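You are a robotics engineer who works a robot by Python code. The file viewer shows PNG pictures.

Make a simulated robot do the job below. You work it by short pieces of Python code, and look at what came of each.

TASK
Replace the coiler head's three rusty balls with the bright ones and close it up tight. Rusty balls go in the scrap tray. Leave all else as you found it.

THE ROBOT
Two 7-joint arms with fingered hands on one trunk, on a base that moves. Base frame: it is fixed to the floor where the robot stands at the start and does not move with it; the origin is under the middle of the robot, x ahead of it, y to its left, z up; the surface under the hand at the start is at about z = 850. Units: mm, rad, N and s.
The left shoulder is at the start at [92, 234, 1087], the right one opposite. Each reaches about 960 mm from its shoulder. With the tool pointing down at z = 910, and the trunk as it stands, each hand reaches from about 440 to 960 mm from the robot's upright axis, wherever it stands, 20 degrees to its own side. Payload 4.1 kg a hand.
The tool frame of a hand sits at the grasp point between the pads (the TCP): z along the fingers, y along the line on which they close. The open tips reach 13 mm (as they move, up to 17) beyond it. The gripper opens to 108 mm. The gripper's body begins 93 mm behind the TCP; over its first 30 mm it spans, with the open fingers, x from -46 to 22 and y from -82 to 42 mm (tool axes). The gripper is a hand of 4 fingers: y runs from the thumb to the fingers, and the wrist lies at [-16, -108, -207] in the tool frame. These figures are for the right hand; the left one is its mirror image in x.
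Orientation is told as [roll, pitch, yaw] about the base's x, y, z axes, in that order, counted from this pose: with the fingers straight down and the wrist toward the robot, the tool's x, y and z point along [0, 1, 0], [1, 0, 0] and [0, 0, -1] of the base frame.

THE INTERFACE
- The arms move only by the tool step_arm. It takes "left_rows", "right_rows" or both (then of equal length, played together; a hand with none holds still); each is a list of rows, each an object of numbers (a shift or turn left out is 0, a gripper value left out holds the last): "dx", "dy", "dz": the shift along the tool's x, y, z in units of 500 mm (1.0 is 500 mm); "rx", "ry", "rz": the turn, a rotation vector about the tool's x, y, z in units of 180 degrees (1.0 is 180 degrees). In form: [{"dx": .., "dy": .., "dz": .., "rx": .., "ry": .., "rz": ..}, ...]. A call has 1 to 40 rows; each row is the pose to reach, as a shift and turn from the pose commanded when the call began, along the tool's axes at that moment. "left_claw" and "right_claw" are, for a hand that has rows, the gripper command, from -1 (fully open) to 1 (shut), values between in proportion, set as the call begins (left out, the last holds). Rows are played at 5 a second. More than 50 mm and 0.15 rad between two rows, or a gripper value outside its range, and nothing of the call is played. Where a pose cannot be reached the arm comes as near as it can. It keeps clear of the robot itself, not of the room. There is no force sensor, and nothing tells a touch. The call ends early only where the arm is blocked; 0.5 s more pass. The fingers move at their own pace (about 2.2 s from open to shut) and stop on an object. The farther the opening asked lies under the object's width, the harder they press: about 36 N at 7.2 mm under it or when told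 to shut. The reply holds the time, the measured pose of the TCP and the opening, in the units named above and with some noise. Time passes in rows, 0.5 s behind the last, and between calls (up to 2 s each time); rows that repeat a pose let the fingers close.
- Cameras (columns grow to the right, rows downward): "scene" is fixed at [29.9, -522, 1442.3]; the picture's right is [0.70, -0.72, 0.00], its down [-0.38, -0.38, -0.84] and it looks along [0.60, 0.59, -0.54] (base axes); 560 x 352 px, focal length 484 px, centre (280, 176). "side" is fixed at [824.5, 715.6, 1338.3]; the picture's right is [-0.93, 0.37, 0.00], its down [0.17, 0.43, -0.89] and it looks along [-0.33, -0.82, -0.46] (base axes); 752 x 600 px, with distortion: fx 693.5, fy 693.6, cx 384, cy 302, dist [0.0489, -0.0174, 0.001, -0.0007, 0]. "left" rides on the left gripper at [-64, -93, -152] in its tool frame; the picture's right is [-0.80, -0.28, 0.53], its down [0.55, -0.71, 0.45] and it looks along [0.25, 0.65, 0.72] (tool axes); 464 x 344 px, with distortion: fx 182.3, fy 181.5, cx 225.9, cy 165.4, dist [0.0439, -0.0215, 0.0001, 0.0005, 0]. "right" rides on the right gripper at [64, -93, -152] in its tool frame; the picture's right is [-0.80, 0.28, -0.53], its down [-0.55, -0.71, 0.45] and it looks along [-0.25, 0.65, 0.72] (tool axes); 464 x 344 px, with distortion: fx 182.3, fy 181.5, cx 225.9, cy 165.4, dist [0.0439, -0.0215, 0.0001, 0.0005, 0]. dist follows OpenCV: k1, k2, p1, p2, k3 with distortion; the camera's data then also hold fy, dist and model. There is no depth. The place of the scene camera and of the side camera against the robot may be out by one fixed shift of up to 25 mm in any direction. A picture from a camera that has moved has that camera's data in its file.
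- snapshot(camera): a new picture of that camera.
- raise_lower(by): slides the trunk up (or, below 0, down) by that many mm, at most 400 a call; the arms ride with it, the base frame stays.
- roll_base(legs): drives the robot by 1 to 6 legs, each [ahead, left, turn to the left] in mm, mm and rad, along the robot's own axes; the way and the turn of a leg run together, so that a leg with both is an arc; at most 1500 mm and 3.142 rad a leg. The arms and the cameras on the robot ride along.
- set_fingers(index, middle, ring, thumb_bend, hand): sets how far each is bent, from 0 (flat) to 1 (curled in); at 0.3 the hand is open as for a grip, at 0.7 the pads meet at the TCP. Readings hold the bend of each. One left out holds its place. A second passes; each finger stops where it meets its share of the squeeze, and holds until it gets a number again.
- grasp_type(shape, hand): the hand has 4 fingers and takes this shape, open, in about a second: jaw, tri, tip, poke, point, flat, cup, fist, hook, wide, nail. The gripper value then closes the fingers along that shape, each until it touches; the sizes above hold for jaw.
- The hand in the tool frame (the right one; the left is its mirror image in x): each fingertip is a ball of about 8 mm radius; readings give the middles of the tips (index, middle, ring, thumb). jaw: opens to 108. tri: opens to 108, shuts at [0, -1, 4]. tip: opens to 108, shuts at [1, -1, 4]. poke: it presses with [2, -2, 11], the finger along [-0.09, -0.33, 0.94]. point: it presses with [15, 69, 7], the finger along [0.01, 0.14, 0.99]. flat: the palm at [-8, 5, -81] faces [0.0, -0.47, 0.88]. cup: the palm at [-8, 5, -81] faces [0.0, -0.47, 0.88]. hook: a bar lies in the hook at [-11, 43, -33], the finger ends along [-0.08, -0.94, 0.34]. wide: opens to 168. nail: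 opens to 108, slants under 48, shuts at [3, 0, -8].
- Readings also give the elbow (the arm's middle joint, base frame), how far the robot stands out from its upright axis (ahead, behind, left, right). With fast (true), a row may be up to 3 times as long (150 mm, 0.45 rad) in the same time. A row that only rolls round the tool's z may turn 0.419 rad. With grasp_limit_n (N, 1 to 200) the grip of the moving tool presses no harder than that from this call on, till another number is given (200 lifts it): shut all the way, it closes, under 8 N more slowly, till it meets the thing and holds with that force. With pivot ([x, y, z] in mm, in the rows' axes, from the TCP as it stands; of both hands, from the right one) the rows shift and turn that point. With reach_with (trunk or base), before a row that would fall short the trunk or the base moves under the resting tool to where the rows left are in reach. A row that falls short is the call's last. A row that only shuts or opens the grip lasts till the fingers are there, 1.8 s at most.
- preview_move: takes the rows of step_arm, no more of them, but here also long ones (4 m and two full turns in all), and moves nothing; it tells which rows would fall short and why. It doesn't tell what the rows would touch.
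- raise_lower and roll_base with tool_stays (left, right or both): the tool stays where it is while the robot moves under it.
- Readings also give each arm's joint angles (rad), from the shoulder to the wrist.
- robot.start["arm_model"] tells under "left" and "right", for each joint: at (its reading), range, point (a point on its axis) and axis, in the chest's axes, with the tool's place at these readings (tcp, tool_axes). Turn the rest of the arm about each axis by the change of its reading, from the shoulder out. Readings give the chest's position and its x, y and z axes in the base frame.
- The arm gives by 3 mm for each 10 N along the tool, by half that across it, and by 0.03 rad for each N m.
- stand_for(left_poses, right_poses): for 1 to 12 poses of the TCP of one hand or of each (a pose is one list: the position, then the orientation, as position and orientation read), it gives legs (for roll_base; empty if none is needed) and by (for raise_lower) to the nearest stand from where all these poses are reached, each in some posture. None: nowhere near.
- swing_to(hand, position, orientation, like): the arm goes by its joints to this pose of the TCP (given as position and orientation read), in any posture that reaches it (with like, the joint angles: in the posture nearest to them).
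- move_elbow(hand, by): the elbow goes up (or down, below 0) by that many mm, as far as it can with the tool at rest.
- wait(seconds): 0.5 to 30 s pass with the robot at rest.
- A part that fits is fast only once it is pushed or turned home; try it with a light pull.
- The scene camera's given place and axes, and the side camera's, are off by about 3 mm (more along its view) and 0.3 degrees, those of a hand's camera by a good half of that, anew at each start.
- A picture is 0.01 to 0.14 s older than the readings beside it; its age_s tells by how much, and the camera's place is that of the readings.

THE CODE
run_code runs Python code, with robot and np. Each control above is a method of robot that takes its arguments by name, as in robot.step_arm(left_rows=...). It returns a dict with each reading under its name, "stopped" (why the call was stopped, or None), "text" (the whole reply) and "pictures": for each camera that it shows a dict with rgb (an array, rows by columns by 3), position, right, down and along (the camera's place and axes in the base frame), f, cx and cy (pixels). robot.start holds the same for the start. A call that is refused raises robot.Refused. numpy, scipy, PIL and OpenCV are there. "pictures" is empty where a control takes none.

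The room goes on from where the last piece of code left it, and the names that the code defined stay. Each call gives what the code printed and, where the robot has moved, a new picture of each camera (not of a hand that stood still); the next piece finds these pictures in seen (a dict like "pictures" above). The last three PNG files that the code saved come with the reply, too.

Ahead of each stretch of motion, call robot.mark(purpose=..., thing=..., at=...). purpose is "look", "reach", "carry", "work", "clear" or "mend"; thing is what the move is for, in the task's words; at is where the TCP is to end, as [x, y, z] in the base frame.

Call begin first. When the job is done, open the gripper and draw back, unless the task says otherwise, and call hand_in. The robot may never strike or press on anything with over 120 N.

Request:
begin()

```text
The code runs in /workdir/runs/start0.
t: 0.0
left_position: [629.1, 119.0, 1108.5]
left_orientation: [0.001, 0.002, -0.001]
left_gripper_width: 107.8
left_shape: jaw
left_bend: [0.3, 0.3, 0.3, 0.3]
left_fingertips: [[-10.0, 61.5, 4.5], [9.4, 61.9, 4.1], [28.3, 61.6, -0.3], [6.9, -61.5, 1.7]]
left_joint angles: [1.466, 0.845, -0.726, 2.009, 1.187, -1.909, 1.274]
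left_elbow: [431.1, 409.1, 1128.4]
right_position: [481.4, -269.3, 1131.7]
right_orientation: [0.0, 0.001, 0.001]
right_gripper_width: 107.5
right_shape: jaw
right_bend: [0.3, 0.3, 0.3, 0.3]
right_fingertips: [[9.5, 61.0, 3.7], [-9.6, 62.4, 3.6], [-27.4, 62.7, -0.3], [-7.0, -60.6, 2.1]]
right_joint angles: [1.323, 1.356, -0.387, 2.012, -1.625, 1.874, -2.239]
right_elbow: [290.2, -552.3, 1160.0]
trunk travel left (down, up): [-575.0, 365.0]
robot x, y, heading: [0.7, -1.5, -0.001]
stands out: [712.0, 289.0, 486.0, 635.0]
chest position: [4.6, -1.1, 1068.1]
chest axes: [[1.0, 0.0, -0.004], [0.0, 1.0, 0.0008], [0.004, -0.0008, 1.0]]
at 0 s; pictures: scene, right, left, side
```

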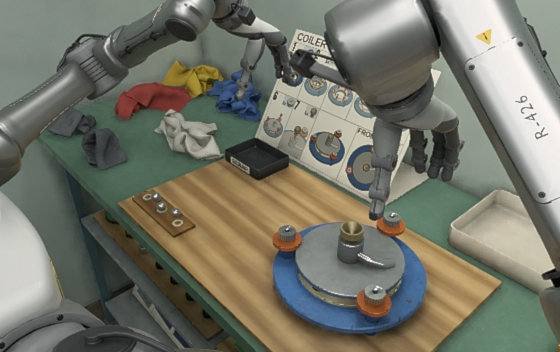

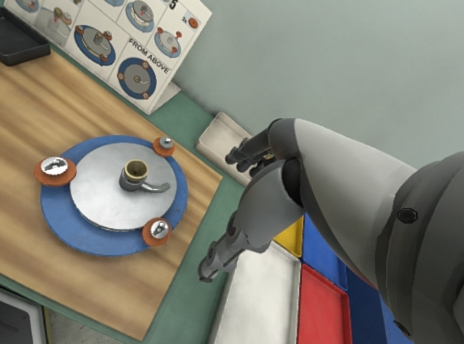

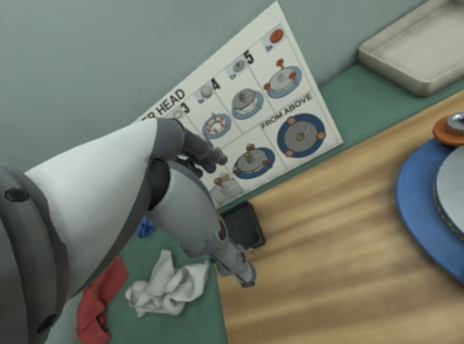

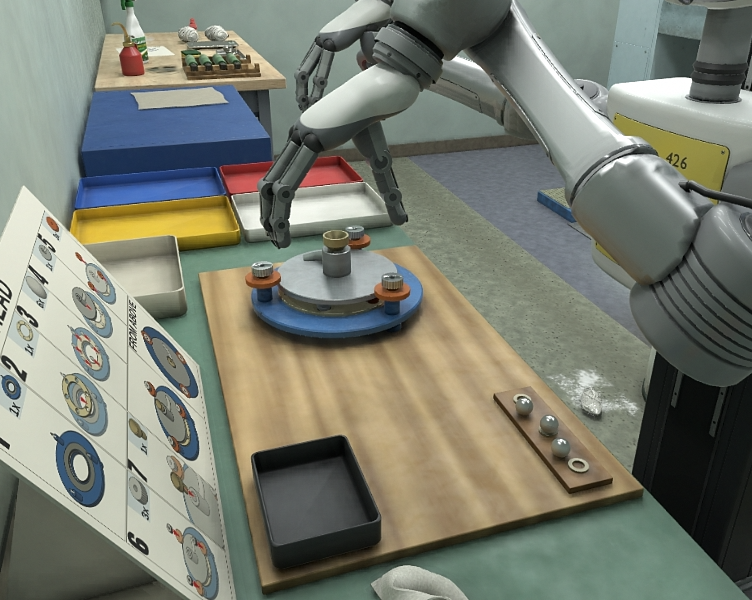

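```python
from PIL import Image
import cv2, os
print(robot.start.keys())
P=robot.start['pictures']
for k,v in P.items():
    print(k,{a:(b if a!='rgb' else b.shape) for a,b in v.items()})
def crop(pic,box,s,name):
    im=Image.fromarray(pic['rgb']).crop(box)
    im=im.resize((int(im.width*s),int(im.height*s)),Image.BICUBIC)
    im.save(name)
crop(P['scene'],(240,20,460,210),5,'a.png')
crop(P['side'],(0,170,260,600),3,'b.png')
crop(P['left'],(130,0,360,220),5,'c.png')
print(robot.start['arm_model'])
```

```text
dict_keys(['stopped', 'text', 't', 'left_position', 'left_orientation', 'left_gripper_width', 'left_shape', 'left_bend', 'left_fingertips', 'left_joint angles', 'left_elbow', 'right_position', 'right_orientation', 'right_gripper_width', 'right_shape', 'right_bend', 'right_fingertips', 'right_joint angles', 'right_elbow', 'trunk travel left (down, up)', 'robot x, y, heading', 'stands out', 'chest position', 'chest axes', 'pictures', 'arm_model'])
scene {'position': array([  29.9, -522. , 1442.3]), 'right': array([ 0.6983, -0.7158,  0.    ]), 'down': array([-0.3844, -0.375 , -0.8435]), 'along': array([ 0.6038,  0.589 , -0.5371]), 'f': 483.6, 'cx': 280.0, 'cy': 176.0, 'age_s': 0.034, 'rgb': (352, 560, 3)}
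right {'position': array([ 386.8, -204.4, 1283.4]), 'right': array([ 0.2842, -0.7984,  0.5307]), 'down': array([-0.7064, -0.5487, -0.4472]), 'along': array([ 0.6483, -0.2478, -0.7199]), 'f': 182.3, 'cx': 225.9, 'cy': 165.4, 'fy': 181.5, 'dist': array([ 0.0439, -0.0215,  0.0001,  0.0005,  0.    ]), 'model': 'radial', 'age_s': 0.049, 'rgb': (344, 464, 3)}
left {'position': array([ 537.2,   53.5, 1261. ]), 'right': array([-0.2838, -0.7971, -0.533 ]), 'down': array([-0.706 ,  0.5498, -0.4464]), 'along': array([ 0.6488,  0.2496, -0.7188]), 'f': 182.3, 'cx': 225.9, 'cy': 165.4, 'fy': 181.5, 'dist': array([ 0.0439, -0.0215,  0.0001,  0.0005,  0.    ]), 'model': 'radial', 'age_s': 0.041, 'rgb': (344, 464, 3)}
side {'position': array([ 824.5,  715.6, 1338.3]), 'right': array([-0.9278,  0.3732,  0.    ]), 'down': array([ 0.1723,  0.4284, -0.887 ]), 'along': array([-0.331 , -0.823 , -0.4617]), 'f': 693.5, 'cx': 384.0, 'cy': 302.0, 'fy': 693.6, 'dist': array([ 0.0489, -0.0174,  0.001 , -0.0007,  0.    ]), 'model': 'radial', 'age_s': 0.048, 'rgb': (600, 752, 3)}
{'left': {'at': [1.46538, 0.84404, -0.72571, 2.00905, 1.187, -1.90956, 1.27339], 'range': [[-1.15192, 2.96706], [-0.40143, 2.56563], [-2.56563, 2.56563], [0.03491, 2.51327], [-2.86234, 2.86234], [-2.00713, 2.00713], [-3.00197, 3.00197]], 'point': [[65.7, 166.5, 0.4], [87.3, 234.3, 19.1], [185.0, 294.2, 27.1], [426.2, 410.2, 61.9], [457.9, 319.8, 116.5], [511.4, 136.5, 251.4], [544.8, 136.5, 207.8]], 'axis': [[0.0012, -0.9556, -0.2948], [0.1014, -0.2931, 0.9507], [-0.8506, -0.5211, -0.0699], [0.3186, -0.4051, -0.857], [-0.0177, 0.9014, -0.4326], [-0.7595, -0.2935, -0.5805], [-0.6074, 0.0006, 0.7944]], 'slides': [False, False, False, False, False, False, False], 'tcp': [621.1, 120.2, 45.3], 'tool_axes': [[0.0, 1.0, -0.0008], [1.0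, 0.0, 0.0071], [0.0071, -0.0008, -1.0]]}, 'right': {'at': [1.32279, 1.35647, -0.38676, 2.01236, -1.62525, 1.87501, -2.23838], 'range': [[-1.15192, 2.96706], [-0.40143, 2.56563], [-2.56563, 2.56563], [0.03491, 2.51327], [-2.86234, 2.86234], [-2.00713, 2.00713], [-3.00197, 3.00197]], 'point': [[65.7, -164.8, 0.7], [86.7, -233.6, 16.5], [141.4, -333.2, 33.1], [286.2, -552.4, 94.8], [337.5, -492.3, 171.7], [361.3, -283.7, 274.4], [394.7, -283.7, 230.7]], 'axis': [[-0.0012, -0.9551, 0.2963], [-0.2418, -0.2872, -0.9269], [0.4763, -0.8673, 0.1445], [-0.6917, -0.2682, 0.6706], [0.2872, 0.7498, 0.5961], [-0.6241, 0.6186, -0.4774], [0.6073, -0.0005, -0.7945]], 'slides': [False, False, False, False, False, False, False], 'tcp': [470.9, -267.6, 68.2], 'tool_axes': [[-0.0003, 1.0, -0.0008], [1.0, 0.0003, 0.0069], [0.0069, -0.0008, -1.0]]}}
at 0 s; pictures: a.png, b.png, c.png
```

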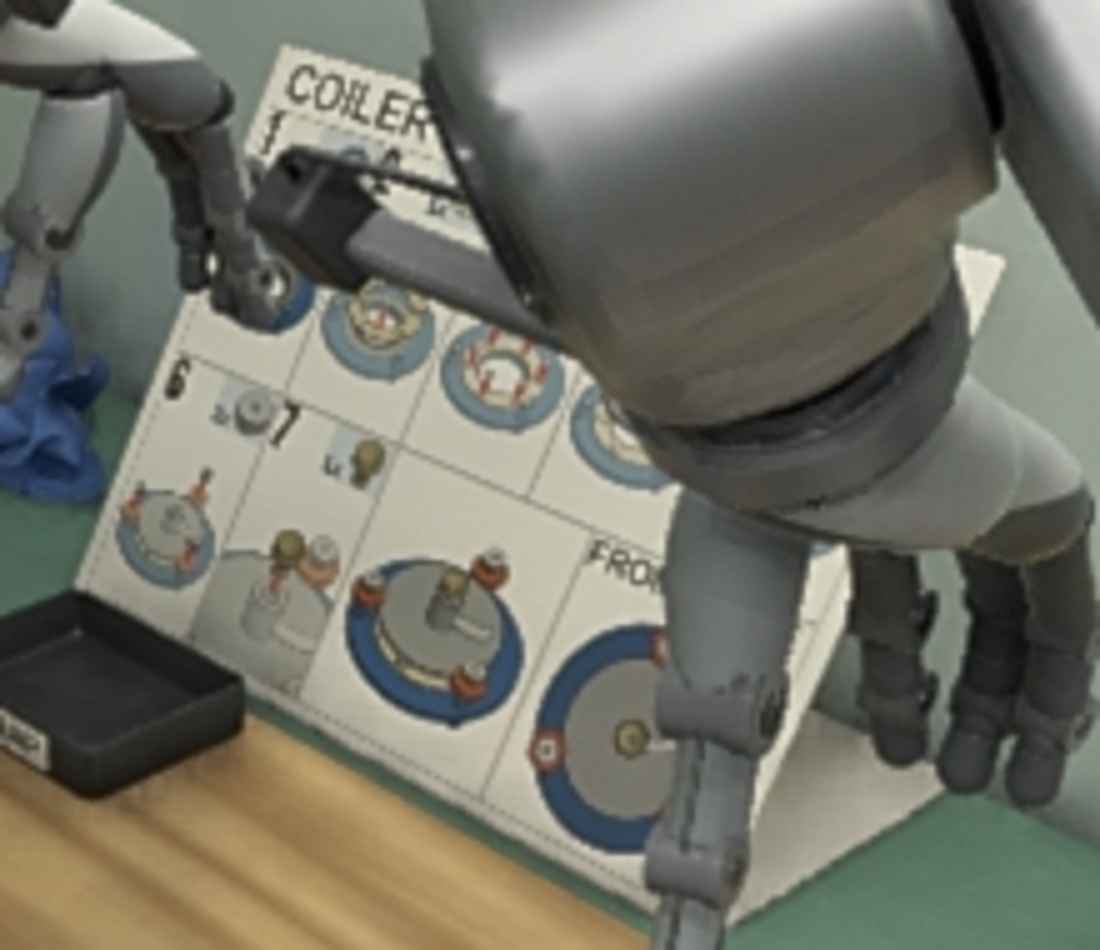

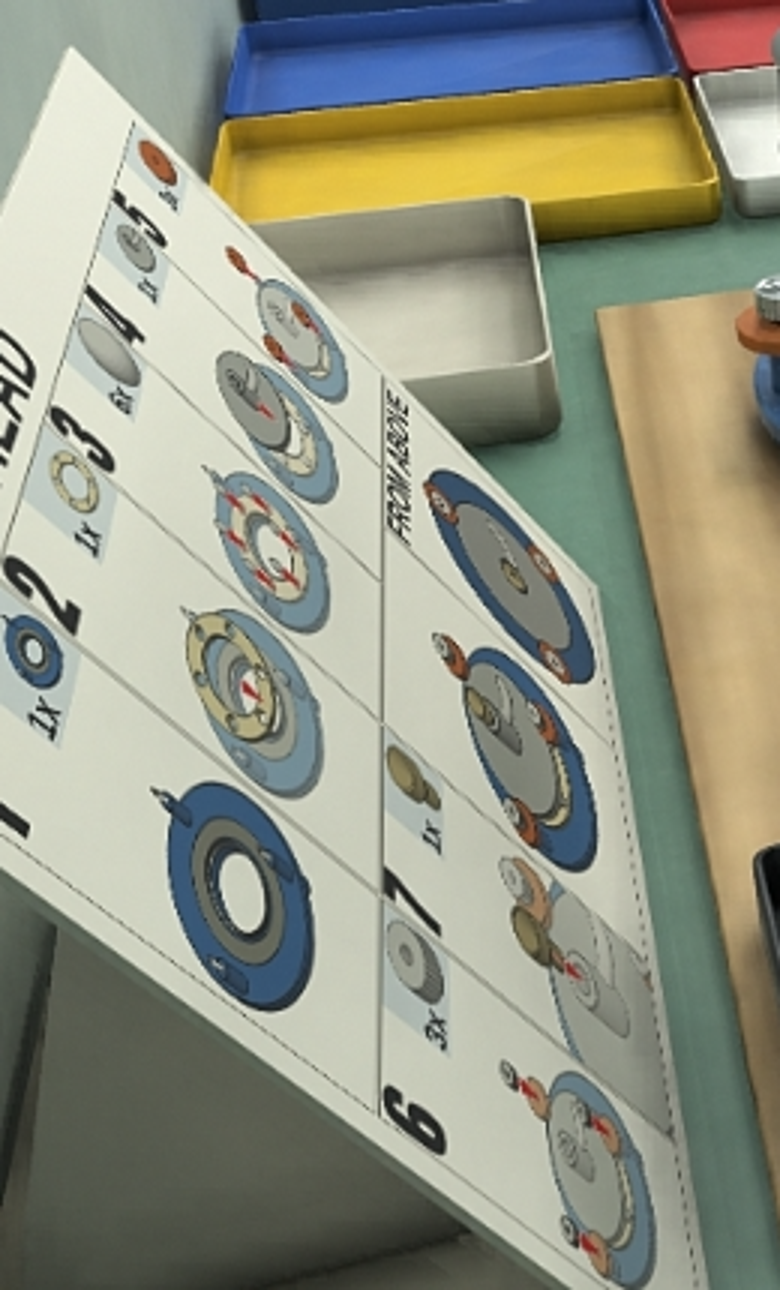

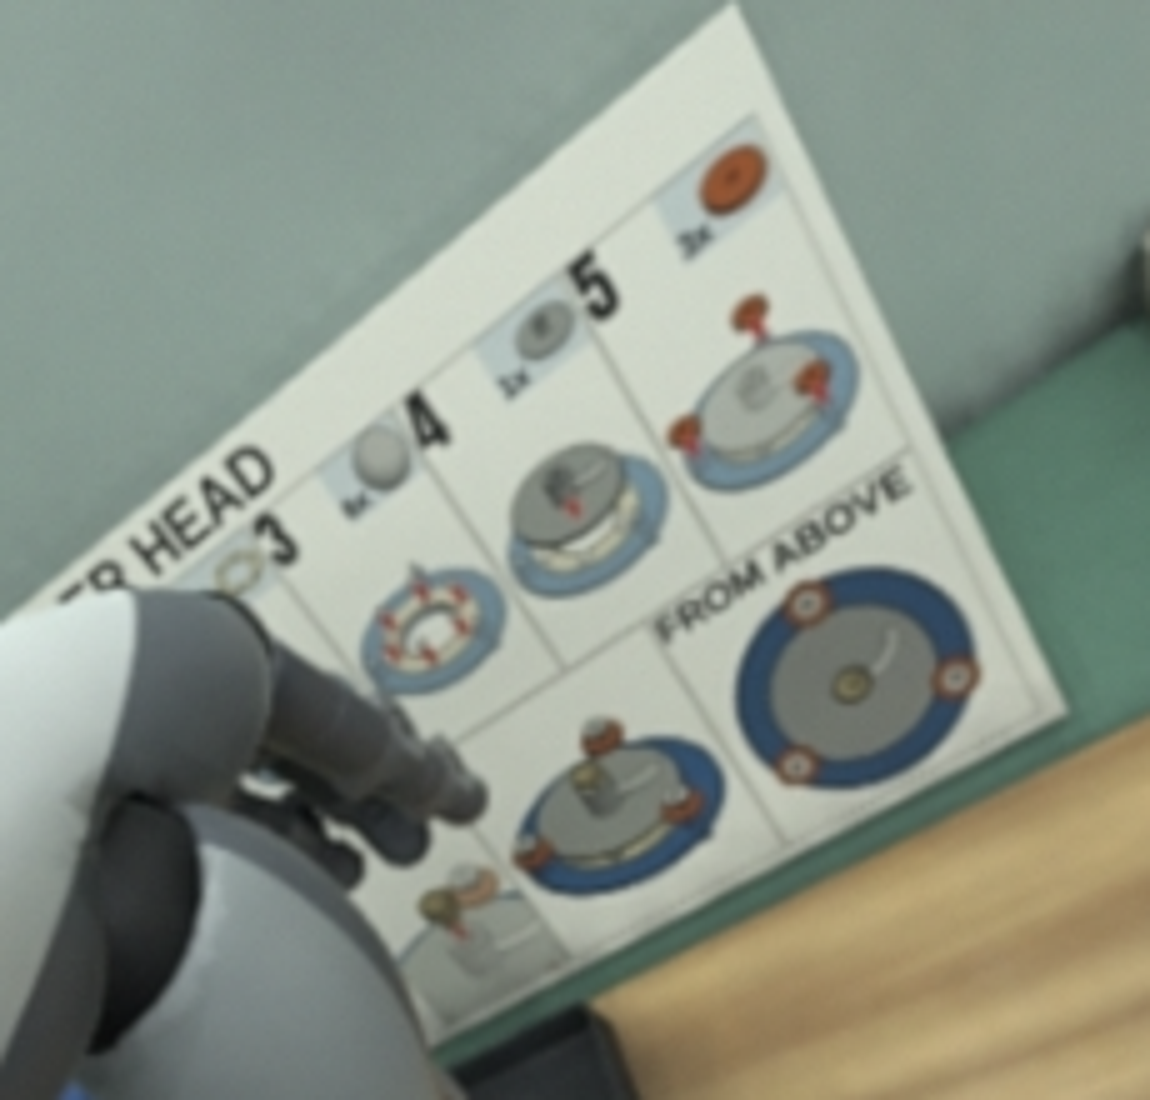

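```python
crop(P['scene'],(260,195,440,345),6,'a.png')
crop(P['side'],(235,210,435,350),6,'b.png')
crop(P['right'],(20,115,200,270),6,'c.png')
```

```text
at 0 s; pictures: a.png, b.png, c.png
```

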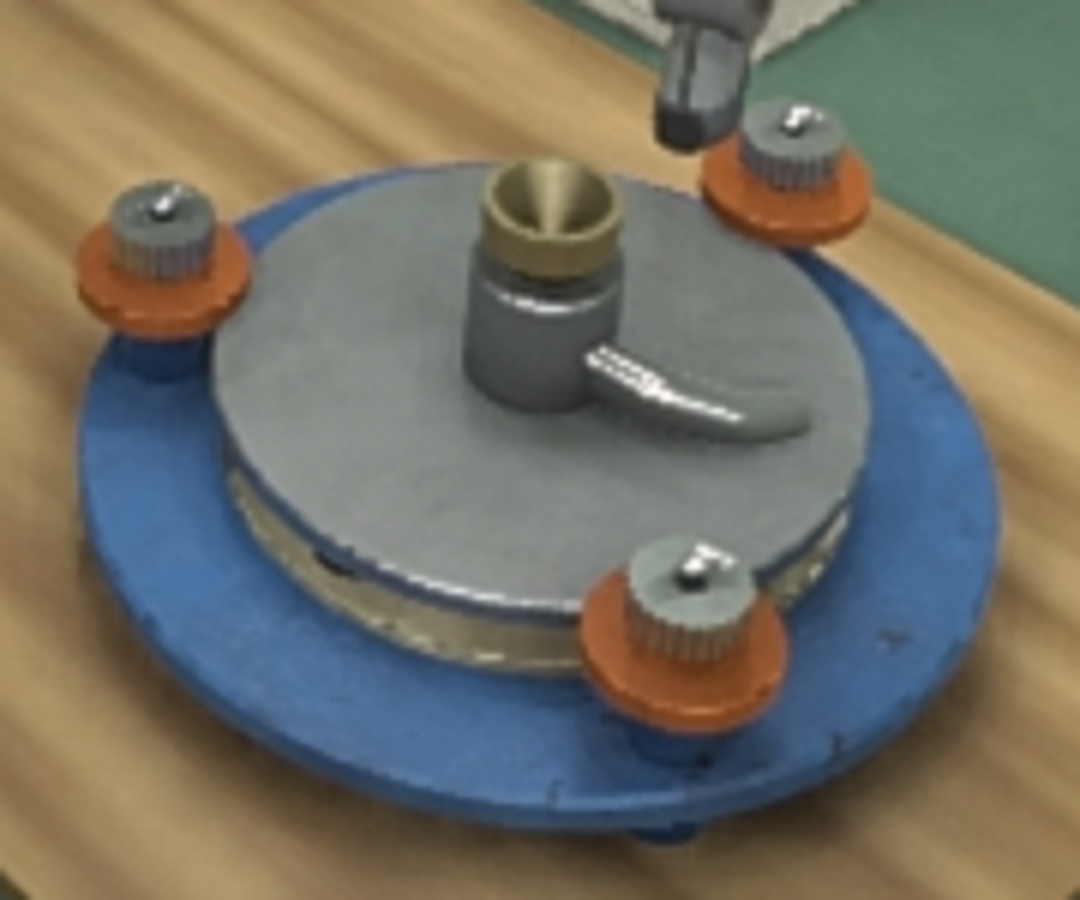

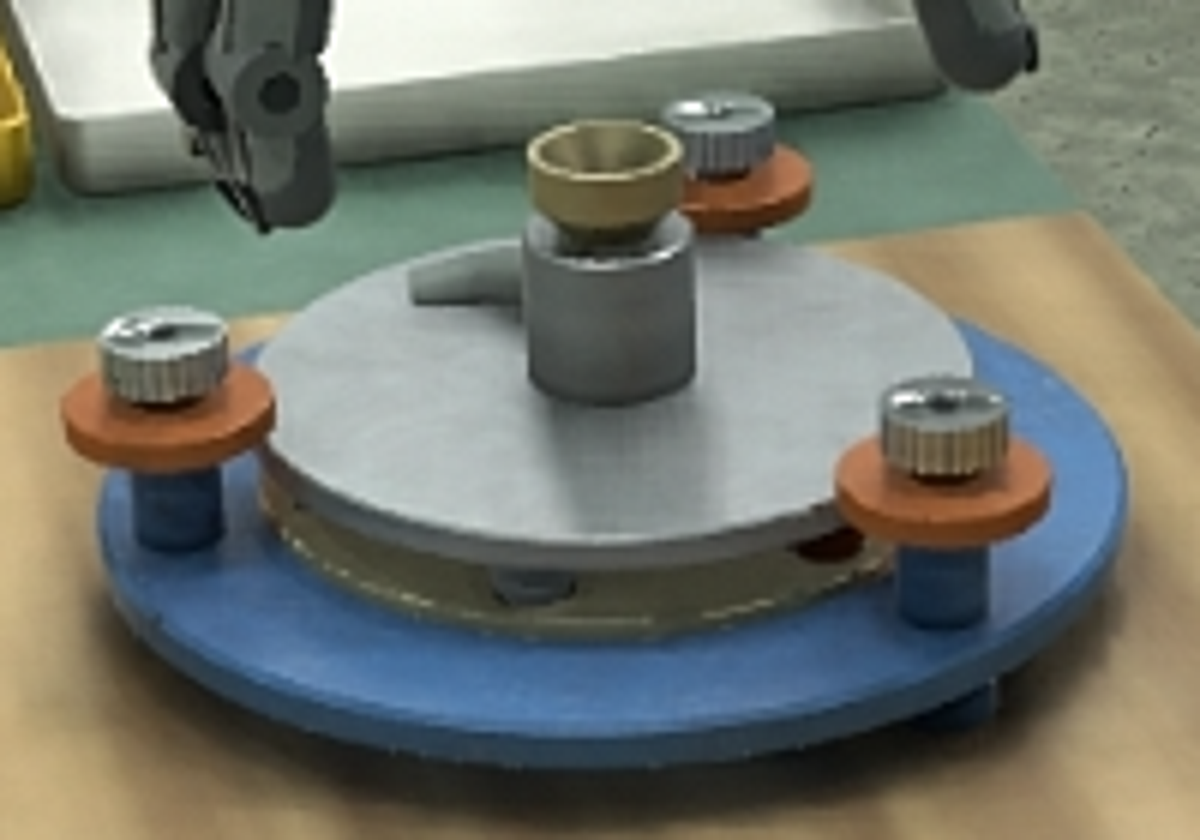

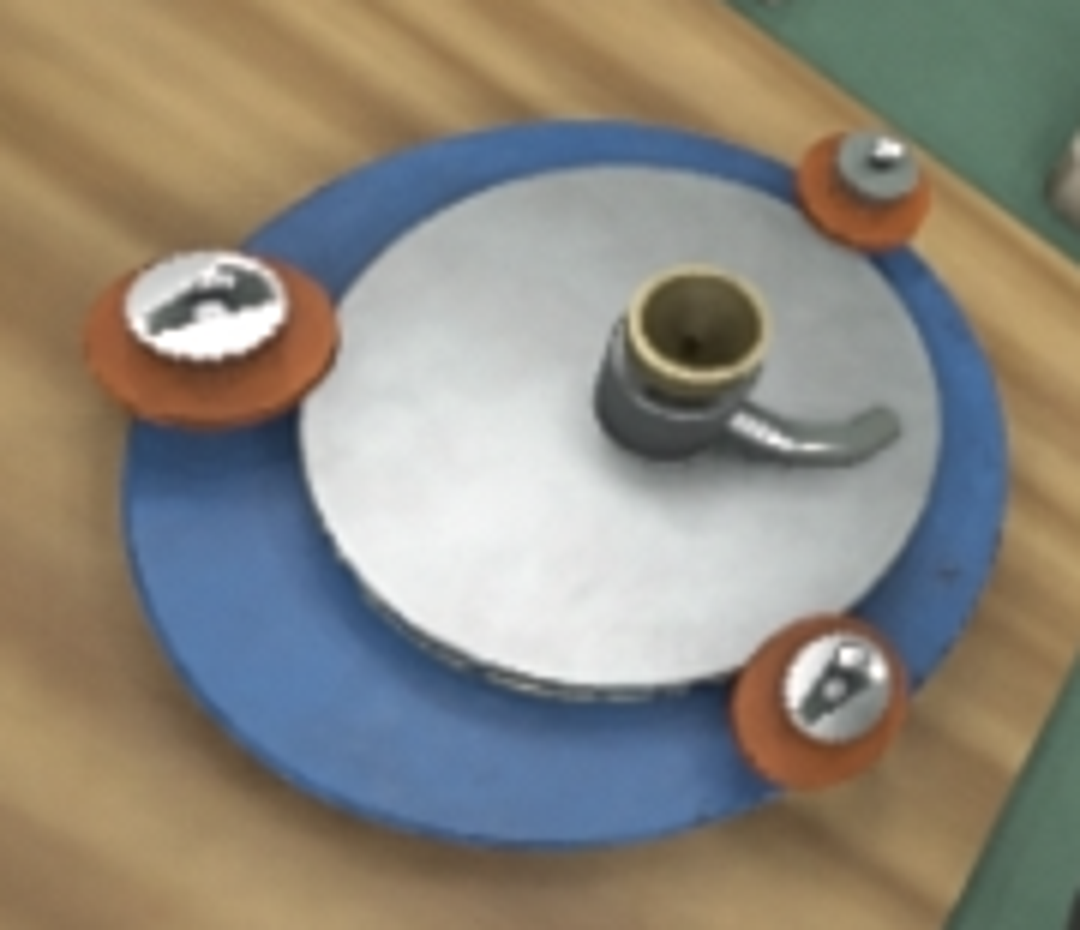

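```python
import time
from scipy.spatial.transform import Rotation as Rot
from scipy.optimize import least_squares
def K_of(p):
    return np.array([[p['f'],0,p['cx']],[0,p.get('fy',p['f']),p['cy']],[0,0,1.]]), np.array(p.get('dist',np.zeros(5)),float)
def Rc(p):
    R=np.array([p['right'],p['down'],p['along']],float)
    u,s,vt=np.linalg.svd(R); return u@vt
def proj(p,X):
    X=np.atleast_2d(np.array(X,float)); K,d=K_of(p)
    Y=(X-p['position'])@Rc(p).T
    x=Y[:,0]/Y[:,2]; y=Y[:,1]/Y[:,2]; r2=x*x+y*y
    f=1+d[0]*r2+d[1]*r2*r2+d[4]*r2**3
    xd=x*f+2*d[2]*x*y+d[3]*(r2+2*x*x); yd=y*f+d[2]*(r2+2*y*y)+2*d[3]*x*y
    return np.c_[K[0,0]*xd+K[0,2],K[1,1]*yd+K[1,2]]
def ray(p,uv):
    K,d=K_of(p)
    q=cv2.undistortPointsIter(np.array(uv,float).reshape(-1,1,2),K,d,None,None,(cv2.TERM_CRITERIA_COUNT|cv2.TERM_CRITERIA_EPS,50,1e-9)).reshape(2)
    v=Rc(p).T@np.array([q[0],q[1],1]); return v/np.linalg.norm(v)
def onz(p,uv,z):
    v=ray(p,uv); t=(z-p['position'][2])/v[2]; return p['position']+t*v
def tri(obs):
    A=np.zeros((3,3)); b=np.zeros(3)
    for p,uv in obs:
        v=ray(p,uv); M=np.eye(3)-np.outer(v,v); A+=M; b+=M@p['position']
    X=np.linalg.solve(A,b)
    res=[np.linalg.norm(np.cross(X-p['position'],ray(p,uv))) for p,uv in obs]
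    return X,np.round(res,1)
r=robot.snapshot(camera='scene')
print(r.keys(), r['text'][:300])
def avg(cam,n=6):
    ims=[]
    for i in range(n):
        p=robot.snapshot(camera=cam)['pictures'][cam]; ims.append(p['rgb'].astype(float))
    p=dict(p); p['rgb']=np.clip(np.mean(ims,0)+.5,0,255).astype(np.uint8); p['sd']=np.std(ims,0).mean()
    return p
S0={c:avg(c) for c in ['scene','side','left','right']}
for c in S0: print(c,S0[c]['sd'],S0[c]['position'])
def c2(box,s,x,y): return (box[0]+(x+.5)/s-.5, box[1]+(y+.5)/s-.5)
bs=(260,195);bd=(235,210);br=(20,115)
pts={'nutA':[(163,205),(945,400),(207,305)],'nutB':[(795,125),(163,330),(878,165)],'nutC':[(692,578),(718,110),(835,688)],'trumpet':[(552,197),(605,148),(697,322)]}
for k,(a,b,c) in pts.items():
    o=[(P['scene'],c2(bs,6,*a)),(P['side'],c2(bd,6,*b)),(P['right'],c2(br,6,*c))]
    print(k,tri(o),tri(o[:2]),tri([o[0],o[2]]),tri(o[1:]))
```

```text
dict_keys(['stopped', 'text', 'taken', 'pictures']) taken
scene 0.6640366628220904 [  29.9 -522.  1442.3]
side 0.68832032683425 [ 824.5  715.6 1338.3]
left 6.0629826914407206 [ 537.2   53.5 1261. ]
right 8.598983319106853 [ 386.8 -204.4 1283.4]
nutA (array([497.61445786, -71.94566707, 931.4228679 ]), array([10.1,  2.8,  9.2])) (array([493.61136708, -82.70779599, 929.34779592]), array([2.2, 2.2])) (array([510.22205669, -59.53139696, 909.6219477 ]), array([7.6, 7.6])) (array([498.00124888, -64.61807158, 937.11704409]), array([0.9, 0.9]))
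nutB (array([ 654.41666883, -178.46319428,  930.62855267]), array([10.2,  4. ,  9.9])) (array([ 650.0539076 , -189.20493471,  928.75834653]), array([1.6, 1.6])) (array([ 689.17673828, -166.93538813,  895.41240266]), array([2.9, 2.9])) (array([ 653.22882864, -169.42120149,  937.00671563]), array([0.7, 0.7]))
nutC (array([ 484.42852287, -262.15013234,  928.45180533]), array([8.5, 4.6, 8.9])) (array([ 480.07702401, -271.7936224 ,  929.47749419]), array([1.2, 1.2])) (array([ 495.04617218, -259.49917339,  908.91261487]), array([4.9, 4.9])) (array([ 484.61149632, -252.76367056,  936.11529417]), array([1., 1.]))
trumpet (array([ 545.75872049, -169.8690395 ,  962.01856311]), array([10.2,  4.2,  9.7])) (array([ 540.37455353, -181.63895288,  961.09133249]), array([0.9, 0.9])) (array([ 567.53105672, -159.25219658,  932.47970182]), array([4.5, 4.5])) (array([ 545.75273564, -161.43749396,  968.8691504 ]), array([0.3, 0.3]))
at 0 s; pictures: none, as the robot has not moved
```

```python
R0=np.array([[0,1,0],[1,0,0],[0,0,-1.]]).T
def Rt(o): return Rot.from_euler('xyz',o).as_matrix()@R0
def tips(r,h): return np.array(r[h+'_position'])+np.array(r[h+'_fingertips'])@Rt(r[h+'_orientation']).T
def view(p,box,s,name,pts=None,lines=None,grid=False):
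    box=[int(b) for b in box]
    im=np.array(Image.fromarray(p['rgb']).crop(box).resize((int((box[2]-box[0])*s),int((box[3]-box[1])*s)),Image.BICUBIC)).copy()
    f=lambda uv:(int(round(((uv[0]-box[0]+.5)*s-.5)*16)),int(round(((uv[1]-box[1]+.5)*s-.5)*16)))
    if pts is not None:
        for uv in proj(p,pts): cv2.circle(im,f(uv),3*16,(255,0,255),-1,cv2.LINE_AA,4)
    if lines is not None:
        for L in lines:
            uv=proj(p,L)
            for a in uv: cv2.circle(im,f(a),20,(0,255,0),-1,cv2.LINE_AA,4)
    if name: Image.fromarray(im).save(name)
    return im
st=robot.start
T=np.r_[tips(st,'left'),tips(st,'right')]
print(T)
view(S0['scene'],(220,40,480,240),5,'a.png',T)
view(S0['side'],(240,20,440,260),5,'b.png',T)
view(S0['right'],(0,0,464,344),2.5,'c.png',T)
```

```text
[[ 690.58083077  108.94301915 1103.86701135]
 [ 691.00106816  128.34219891 1104.28561031]
 [ 690.72880228  147.23807118 1108.70509927]
 [ 567.60366925  125.96319635 1106.92990415]
 [ 542.386739   -259.73900849 1127.93900186]
 [ 543.8059376  -278.83759884 1128.03760181]
 [ 544.1276373  -296.63728604 1131.93729986]
 [ 420.8049606  -276.36059856 1129.66060104]]
at 0 s; pictures: a.png, b.png, c.png
```

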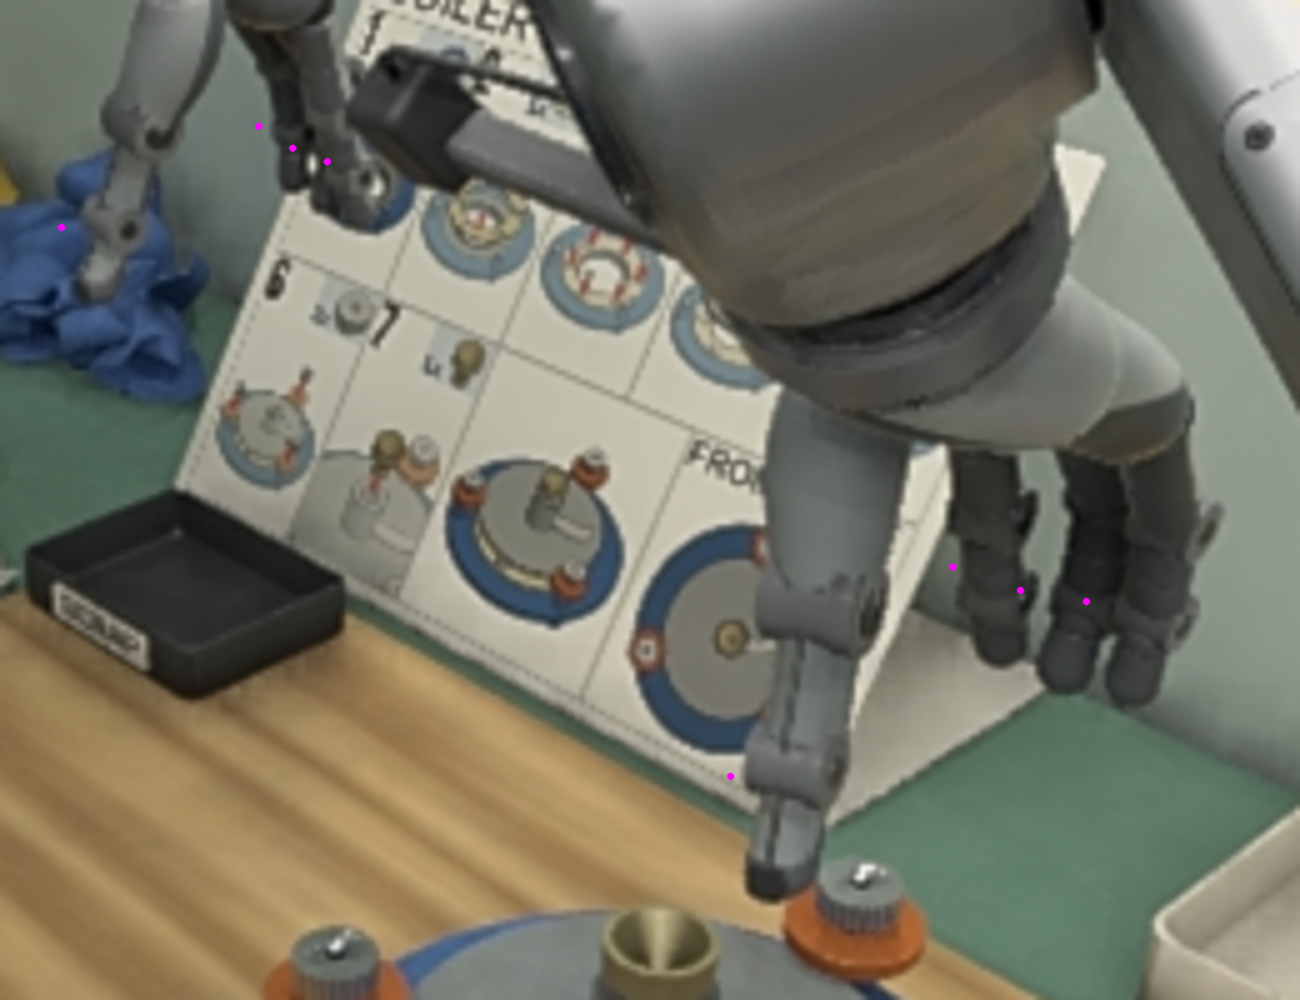

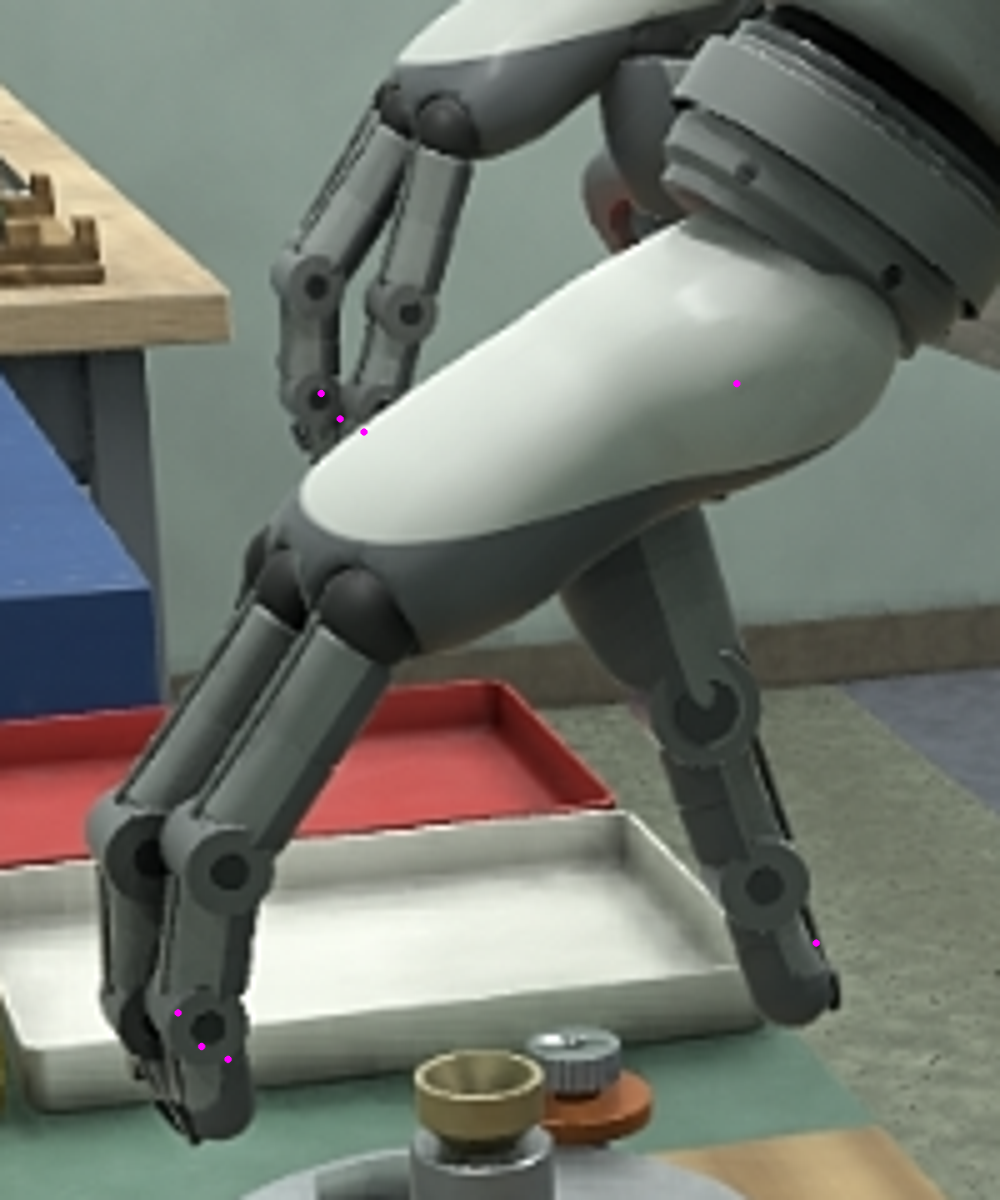

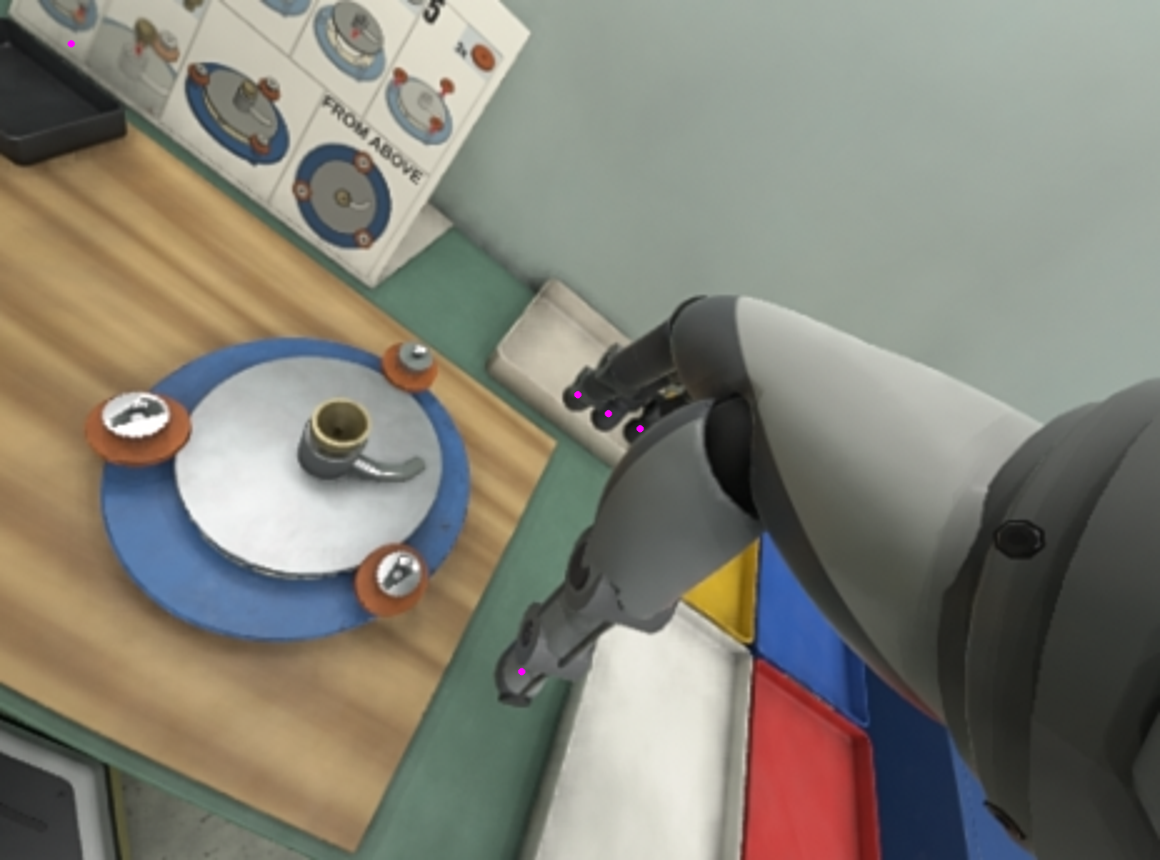

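```python
view(S0['scene'],(100,120,340,260),6,'a.png')
view(S0['side'],(230,370,660,600),3.5,'b.png')
view(S0['left'],(130,0,464,344),4,'c.png')
```

```text
at 0 s; pictures: a.png, b.png, c.png
```

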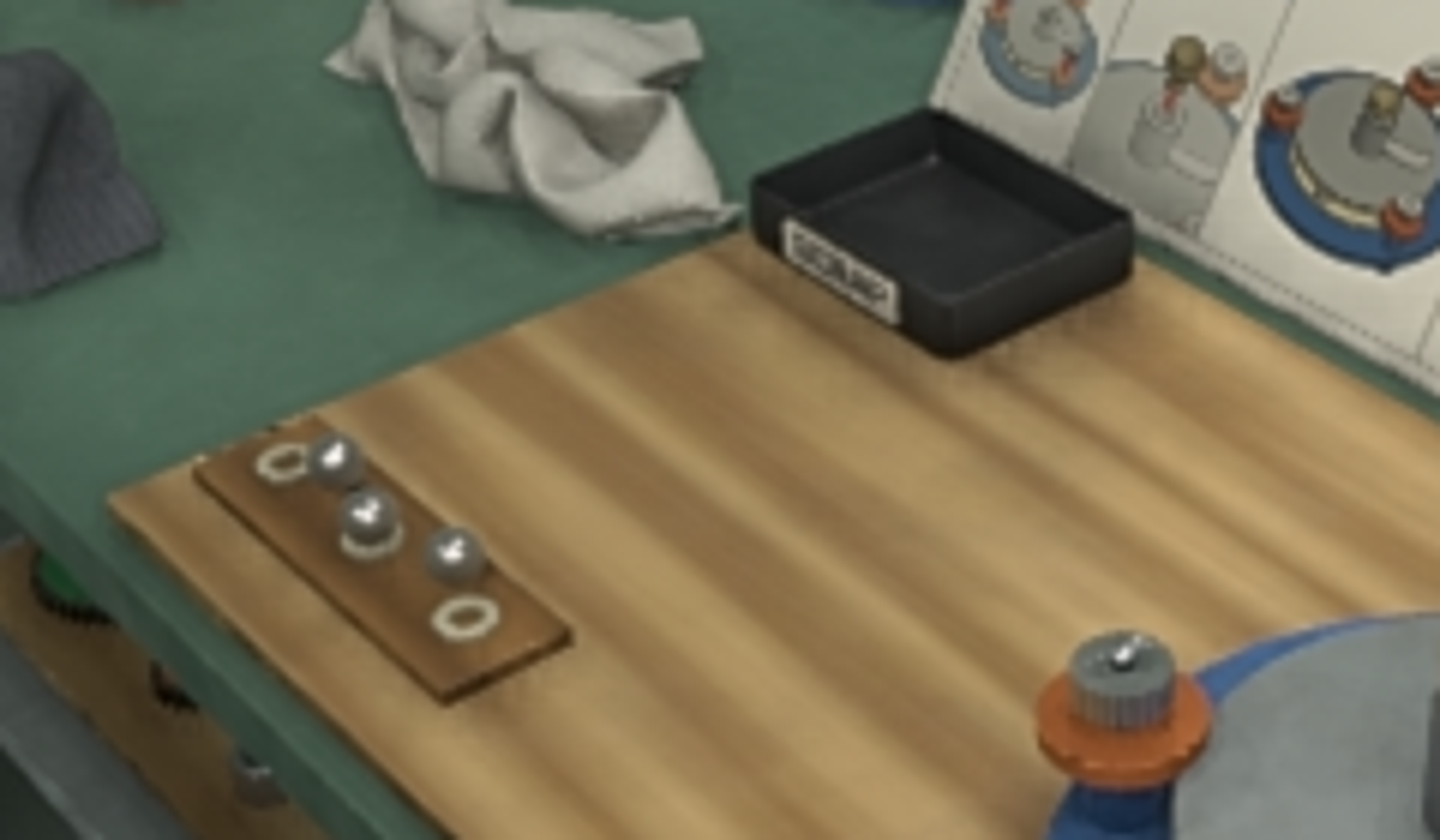

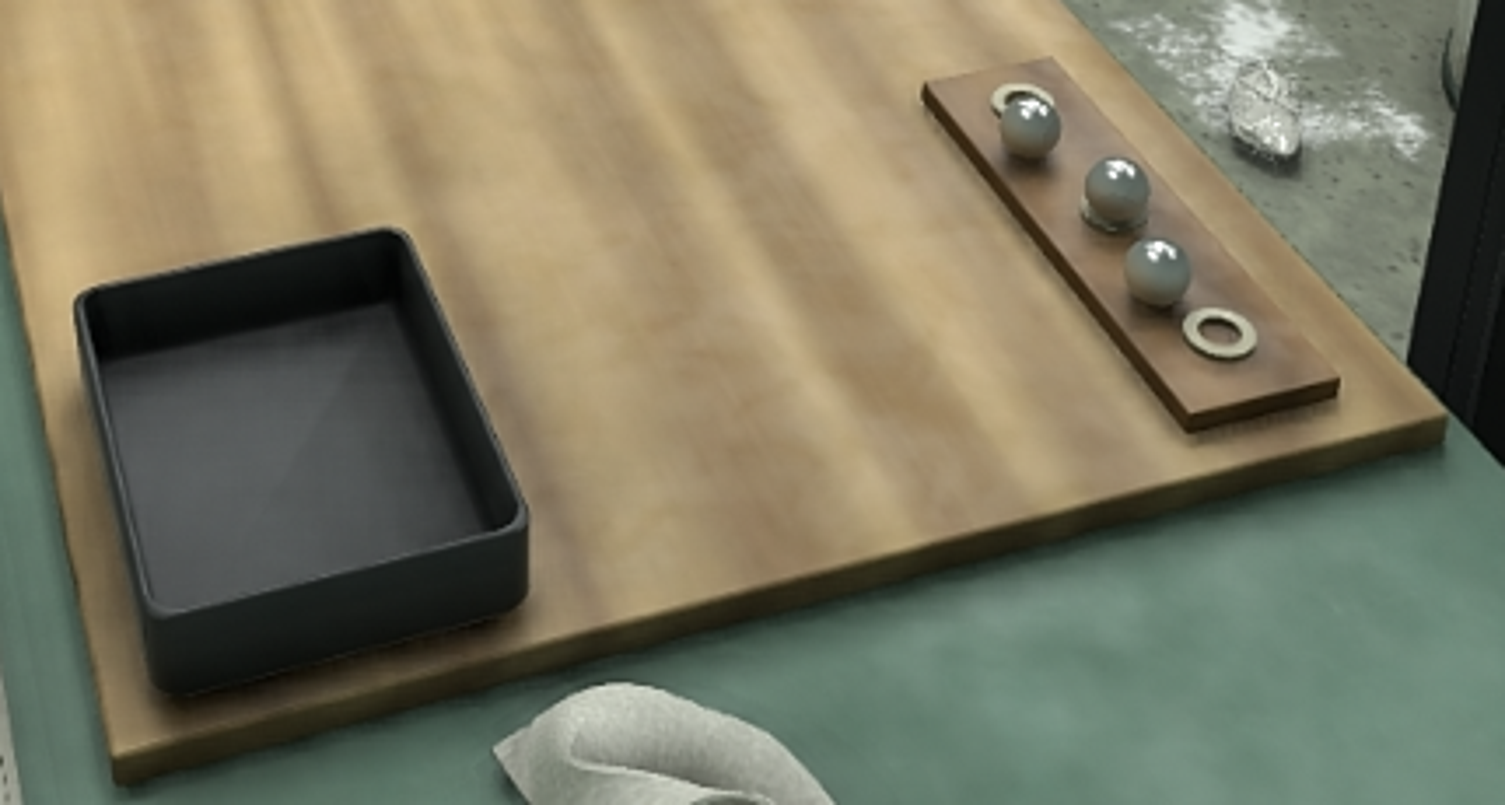

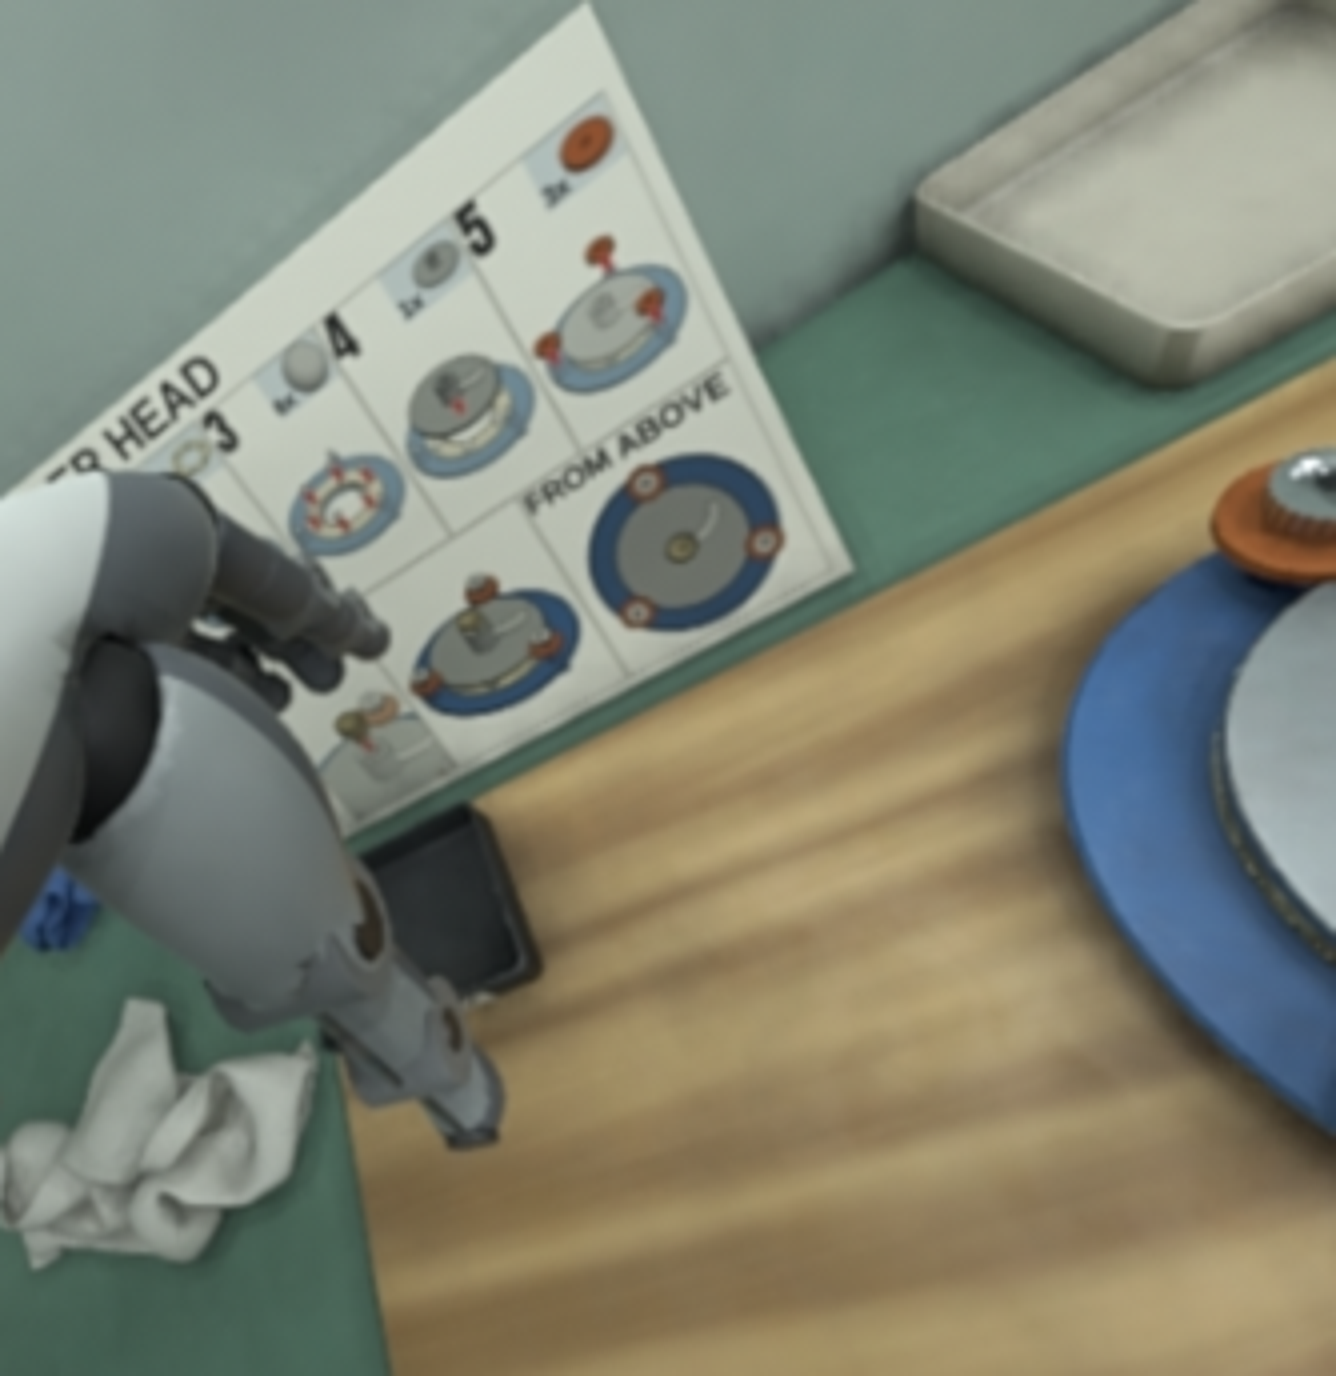

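```python
L={
'cardTR':{'scene':(440,71),'left':(276.6,0.5),'right':(211,12.5),'side':(23.7,185)},
'cardBR':{'scene':(386.5,203.6),'left':(342.9,142),'right':(149,114.5),'side':(199,365.7)},
'bFR':{'scene':(501,282),'right':(222,176.5),'side':(199,273)},
'bNR':{'right':(142.5,339.7),'side':(415,246)},
'bNL':{'scene':(117.6,202.4),'side':(642.5,488.8)},
'fromC':{'scene':(366,167.2),'left':(300,136.6),'right':(137,78.8),'side':(171,361)},
'ball0':{'scene':(175.5,212),'side':(524,406)},
'ball1':{'scene':(161,205.8),'side':(548.8,424)},
'ball2':{'scene':(155.4,196.4),'side':(560.4,447.4)},
'ring0':{'scene':(177.2,222.6),'side':(521.9,399.3)},
'ring2':{'scene':(147.2,196.7),'side':(578.2,464.9)},
'nutA':{'scene':(286.6,229.6),'side':(392.2,276.4),'right':(54,165.4)},
'nutB':{'scene':(391.6,216),'side':(261.8,264.7),'right':(166,142.2)},
'nutC':{'scene':(375,291.6),'side':(354.3,228),'right':(159,229.4)},
'trump':{'scene':(351.6,227.5),'side':(335.5,234.3),'right':(135.8,168.3)},
}
def montage(items,name,half=12,s=9,cols=6):
    tiles=[]
    for lab,p,uv in items:
        M=np.array([[1/s,0,uv[0]-half],[0,1/s,uv[1]-half]])
        im=cv2.warpAffine(p['rgb'],M,(2*half*s,2*half*s),flags=cv2.INTER_CUBIC|cv2.WARP_INVERSE_MAP)
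        cv2.circle(im,(half*s,half*s),2,(255,0,255),-1)
        cv2.putText(im,lab,(3,14),0,.5,(255,255,0),1)
        tiles.append(im)
    while len(tiles)%cols: tiles.append(tiles[0]*0)
    Image.fromarray(np.vstack([np.hstack(tiles[i:i+cols]) for i in range(0,len(tiles),cols)])).save(name)
items=[(k+' '+c,S0[c],uv) for k,d in L.items() for c,uv in d.items()]
montage(items[:20],'a.png',cols=5); montage(items[20:],'b.png',cols=5)
```

```text
at 0 s; pictures: a.png, b.png
```

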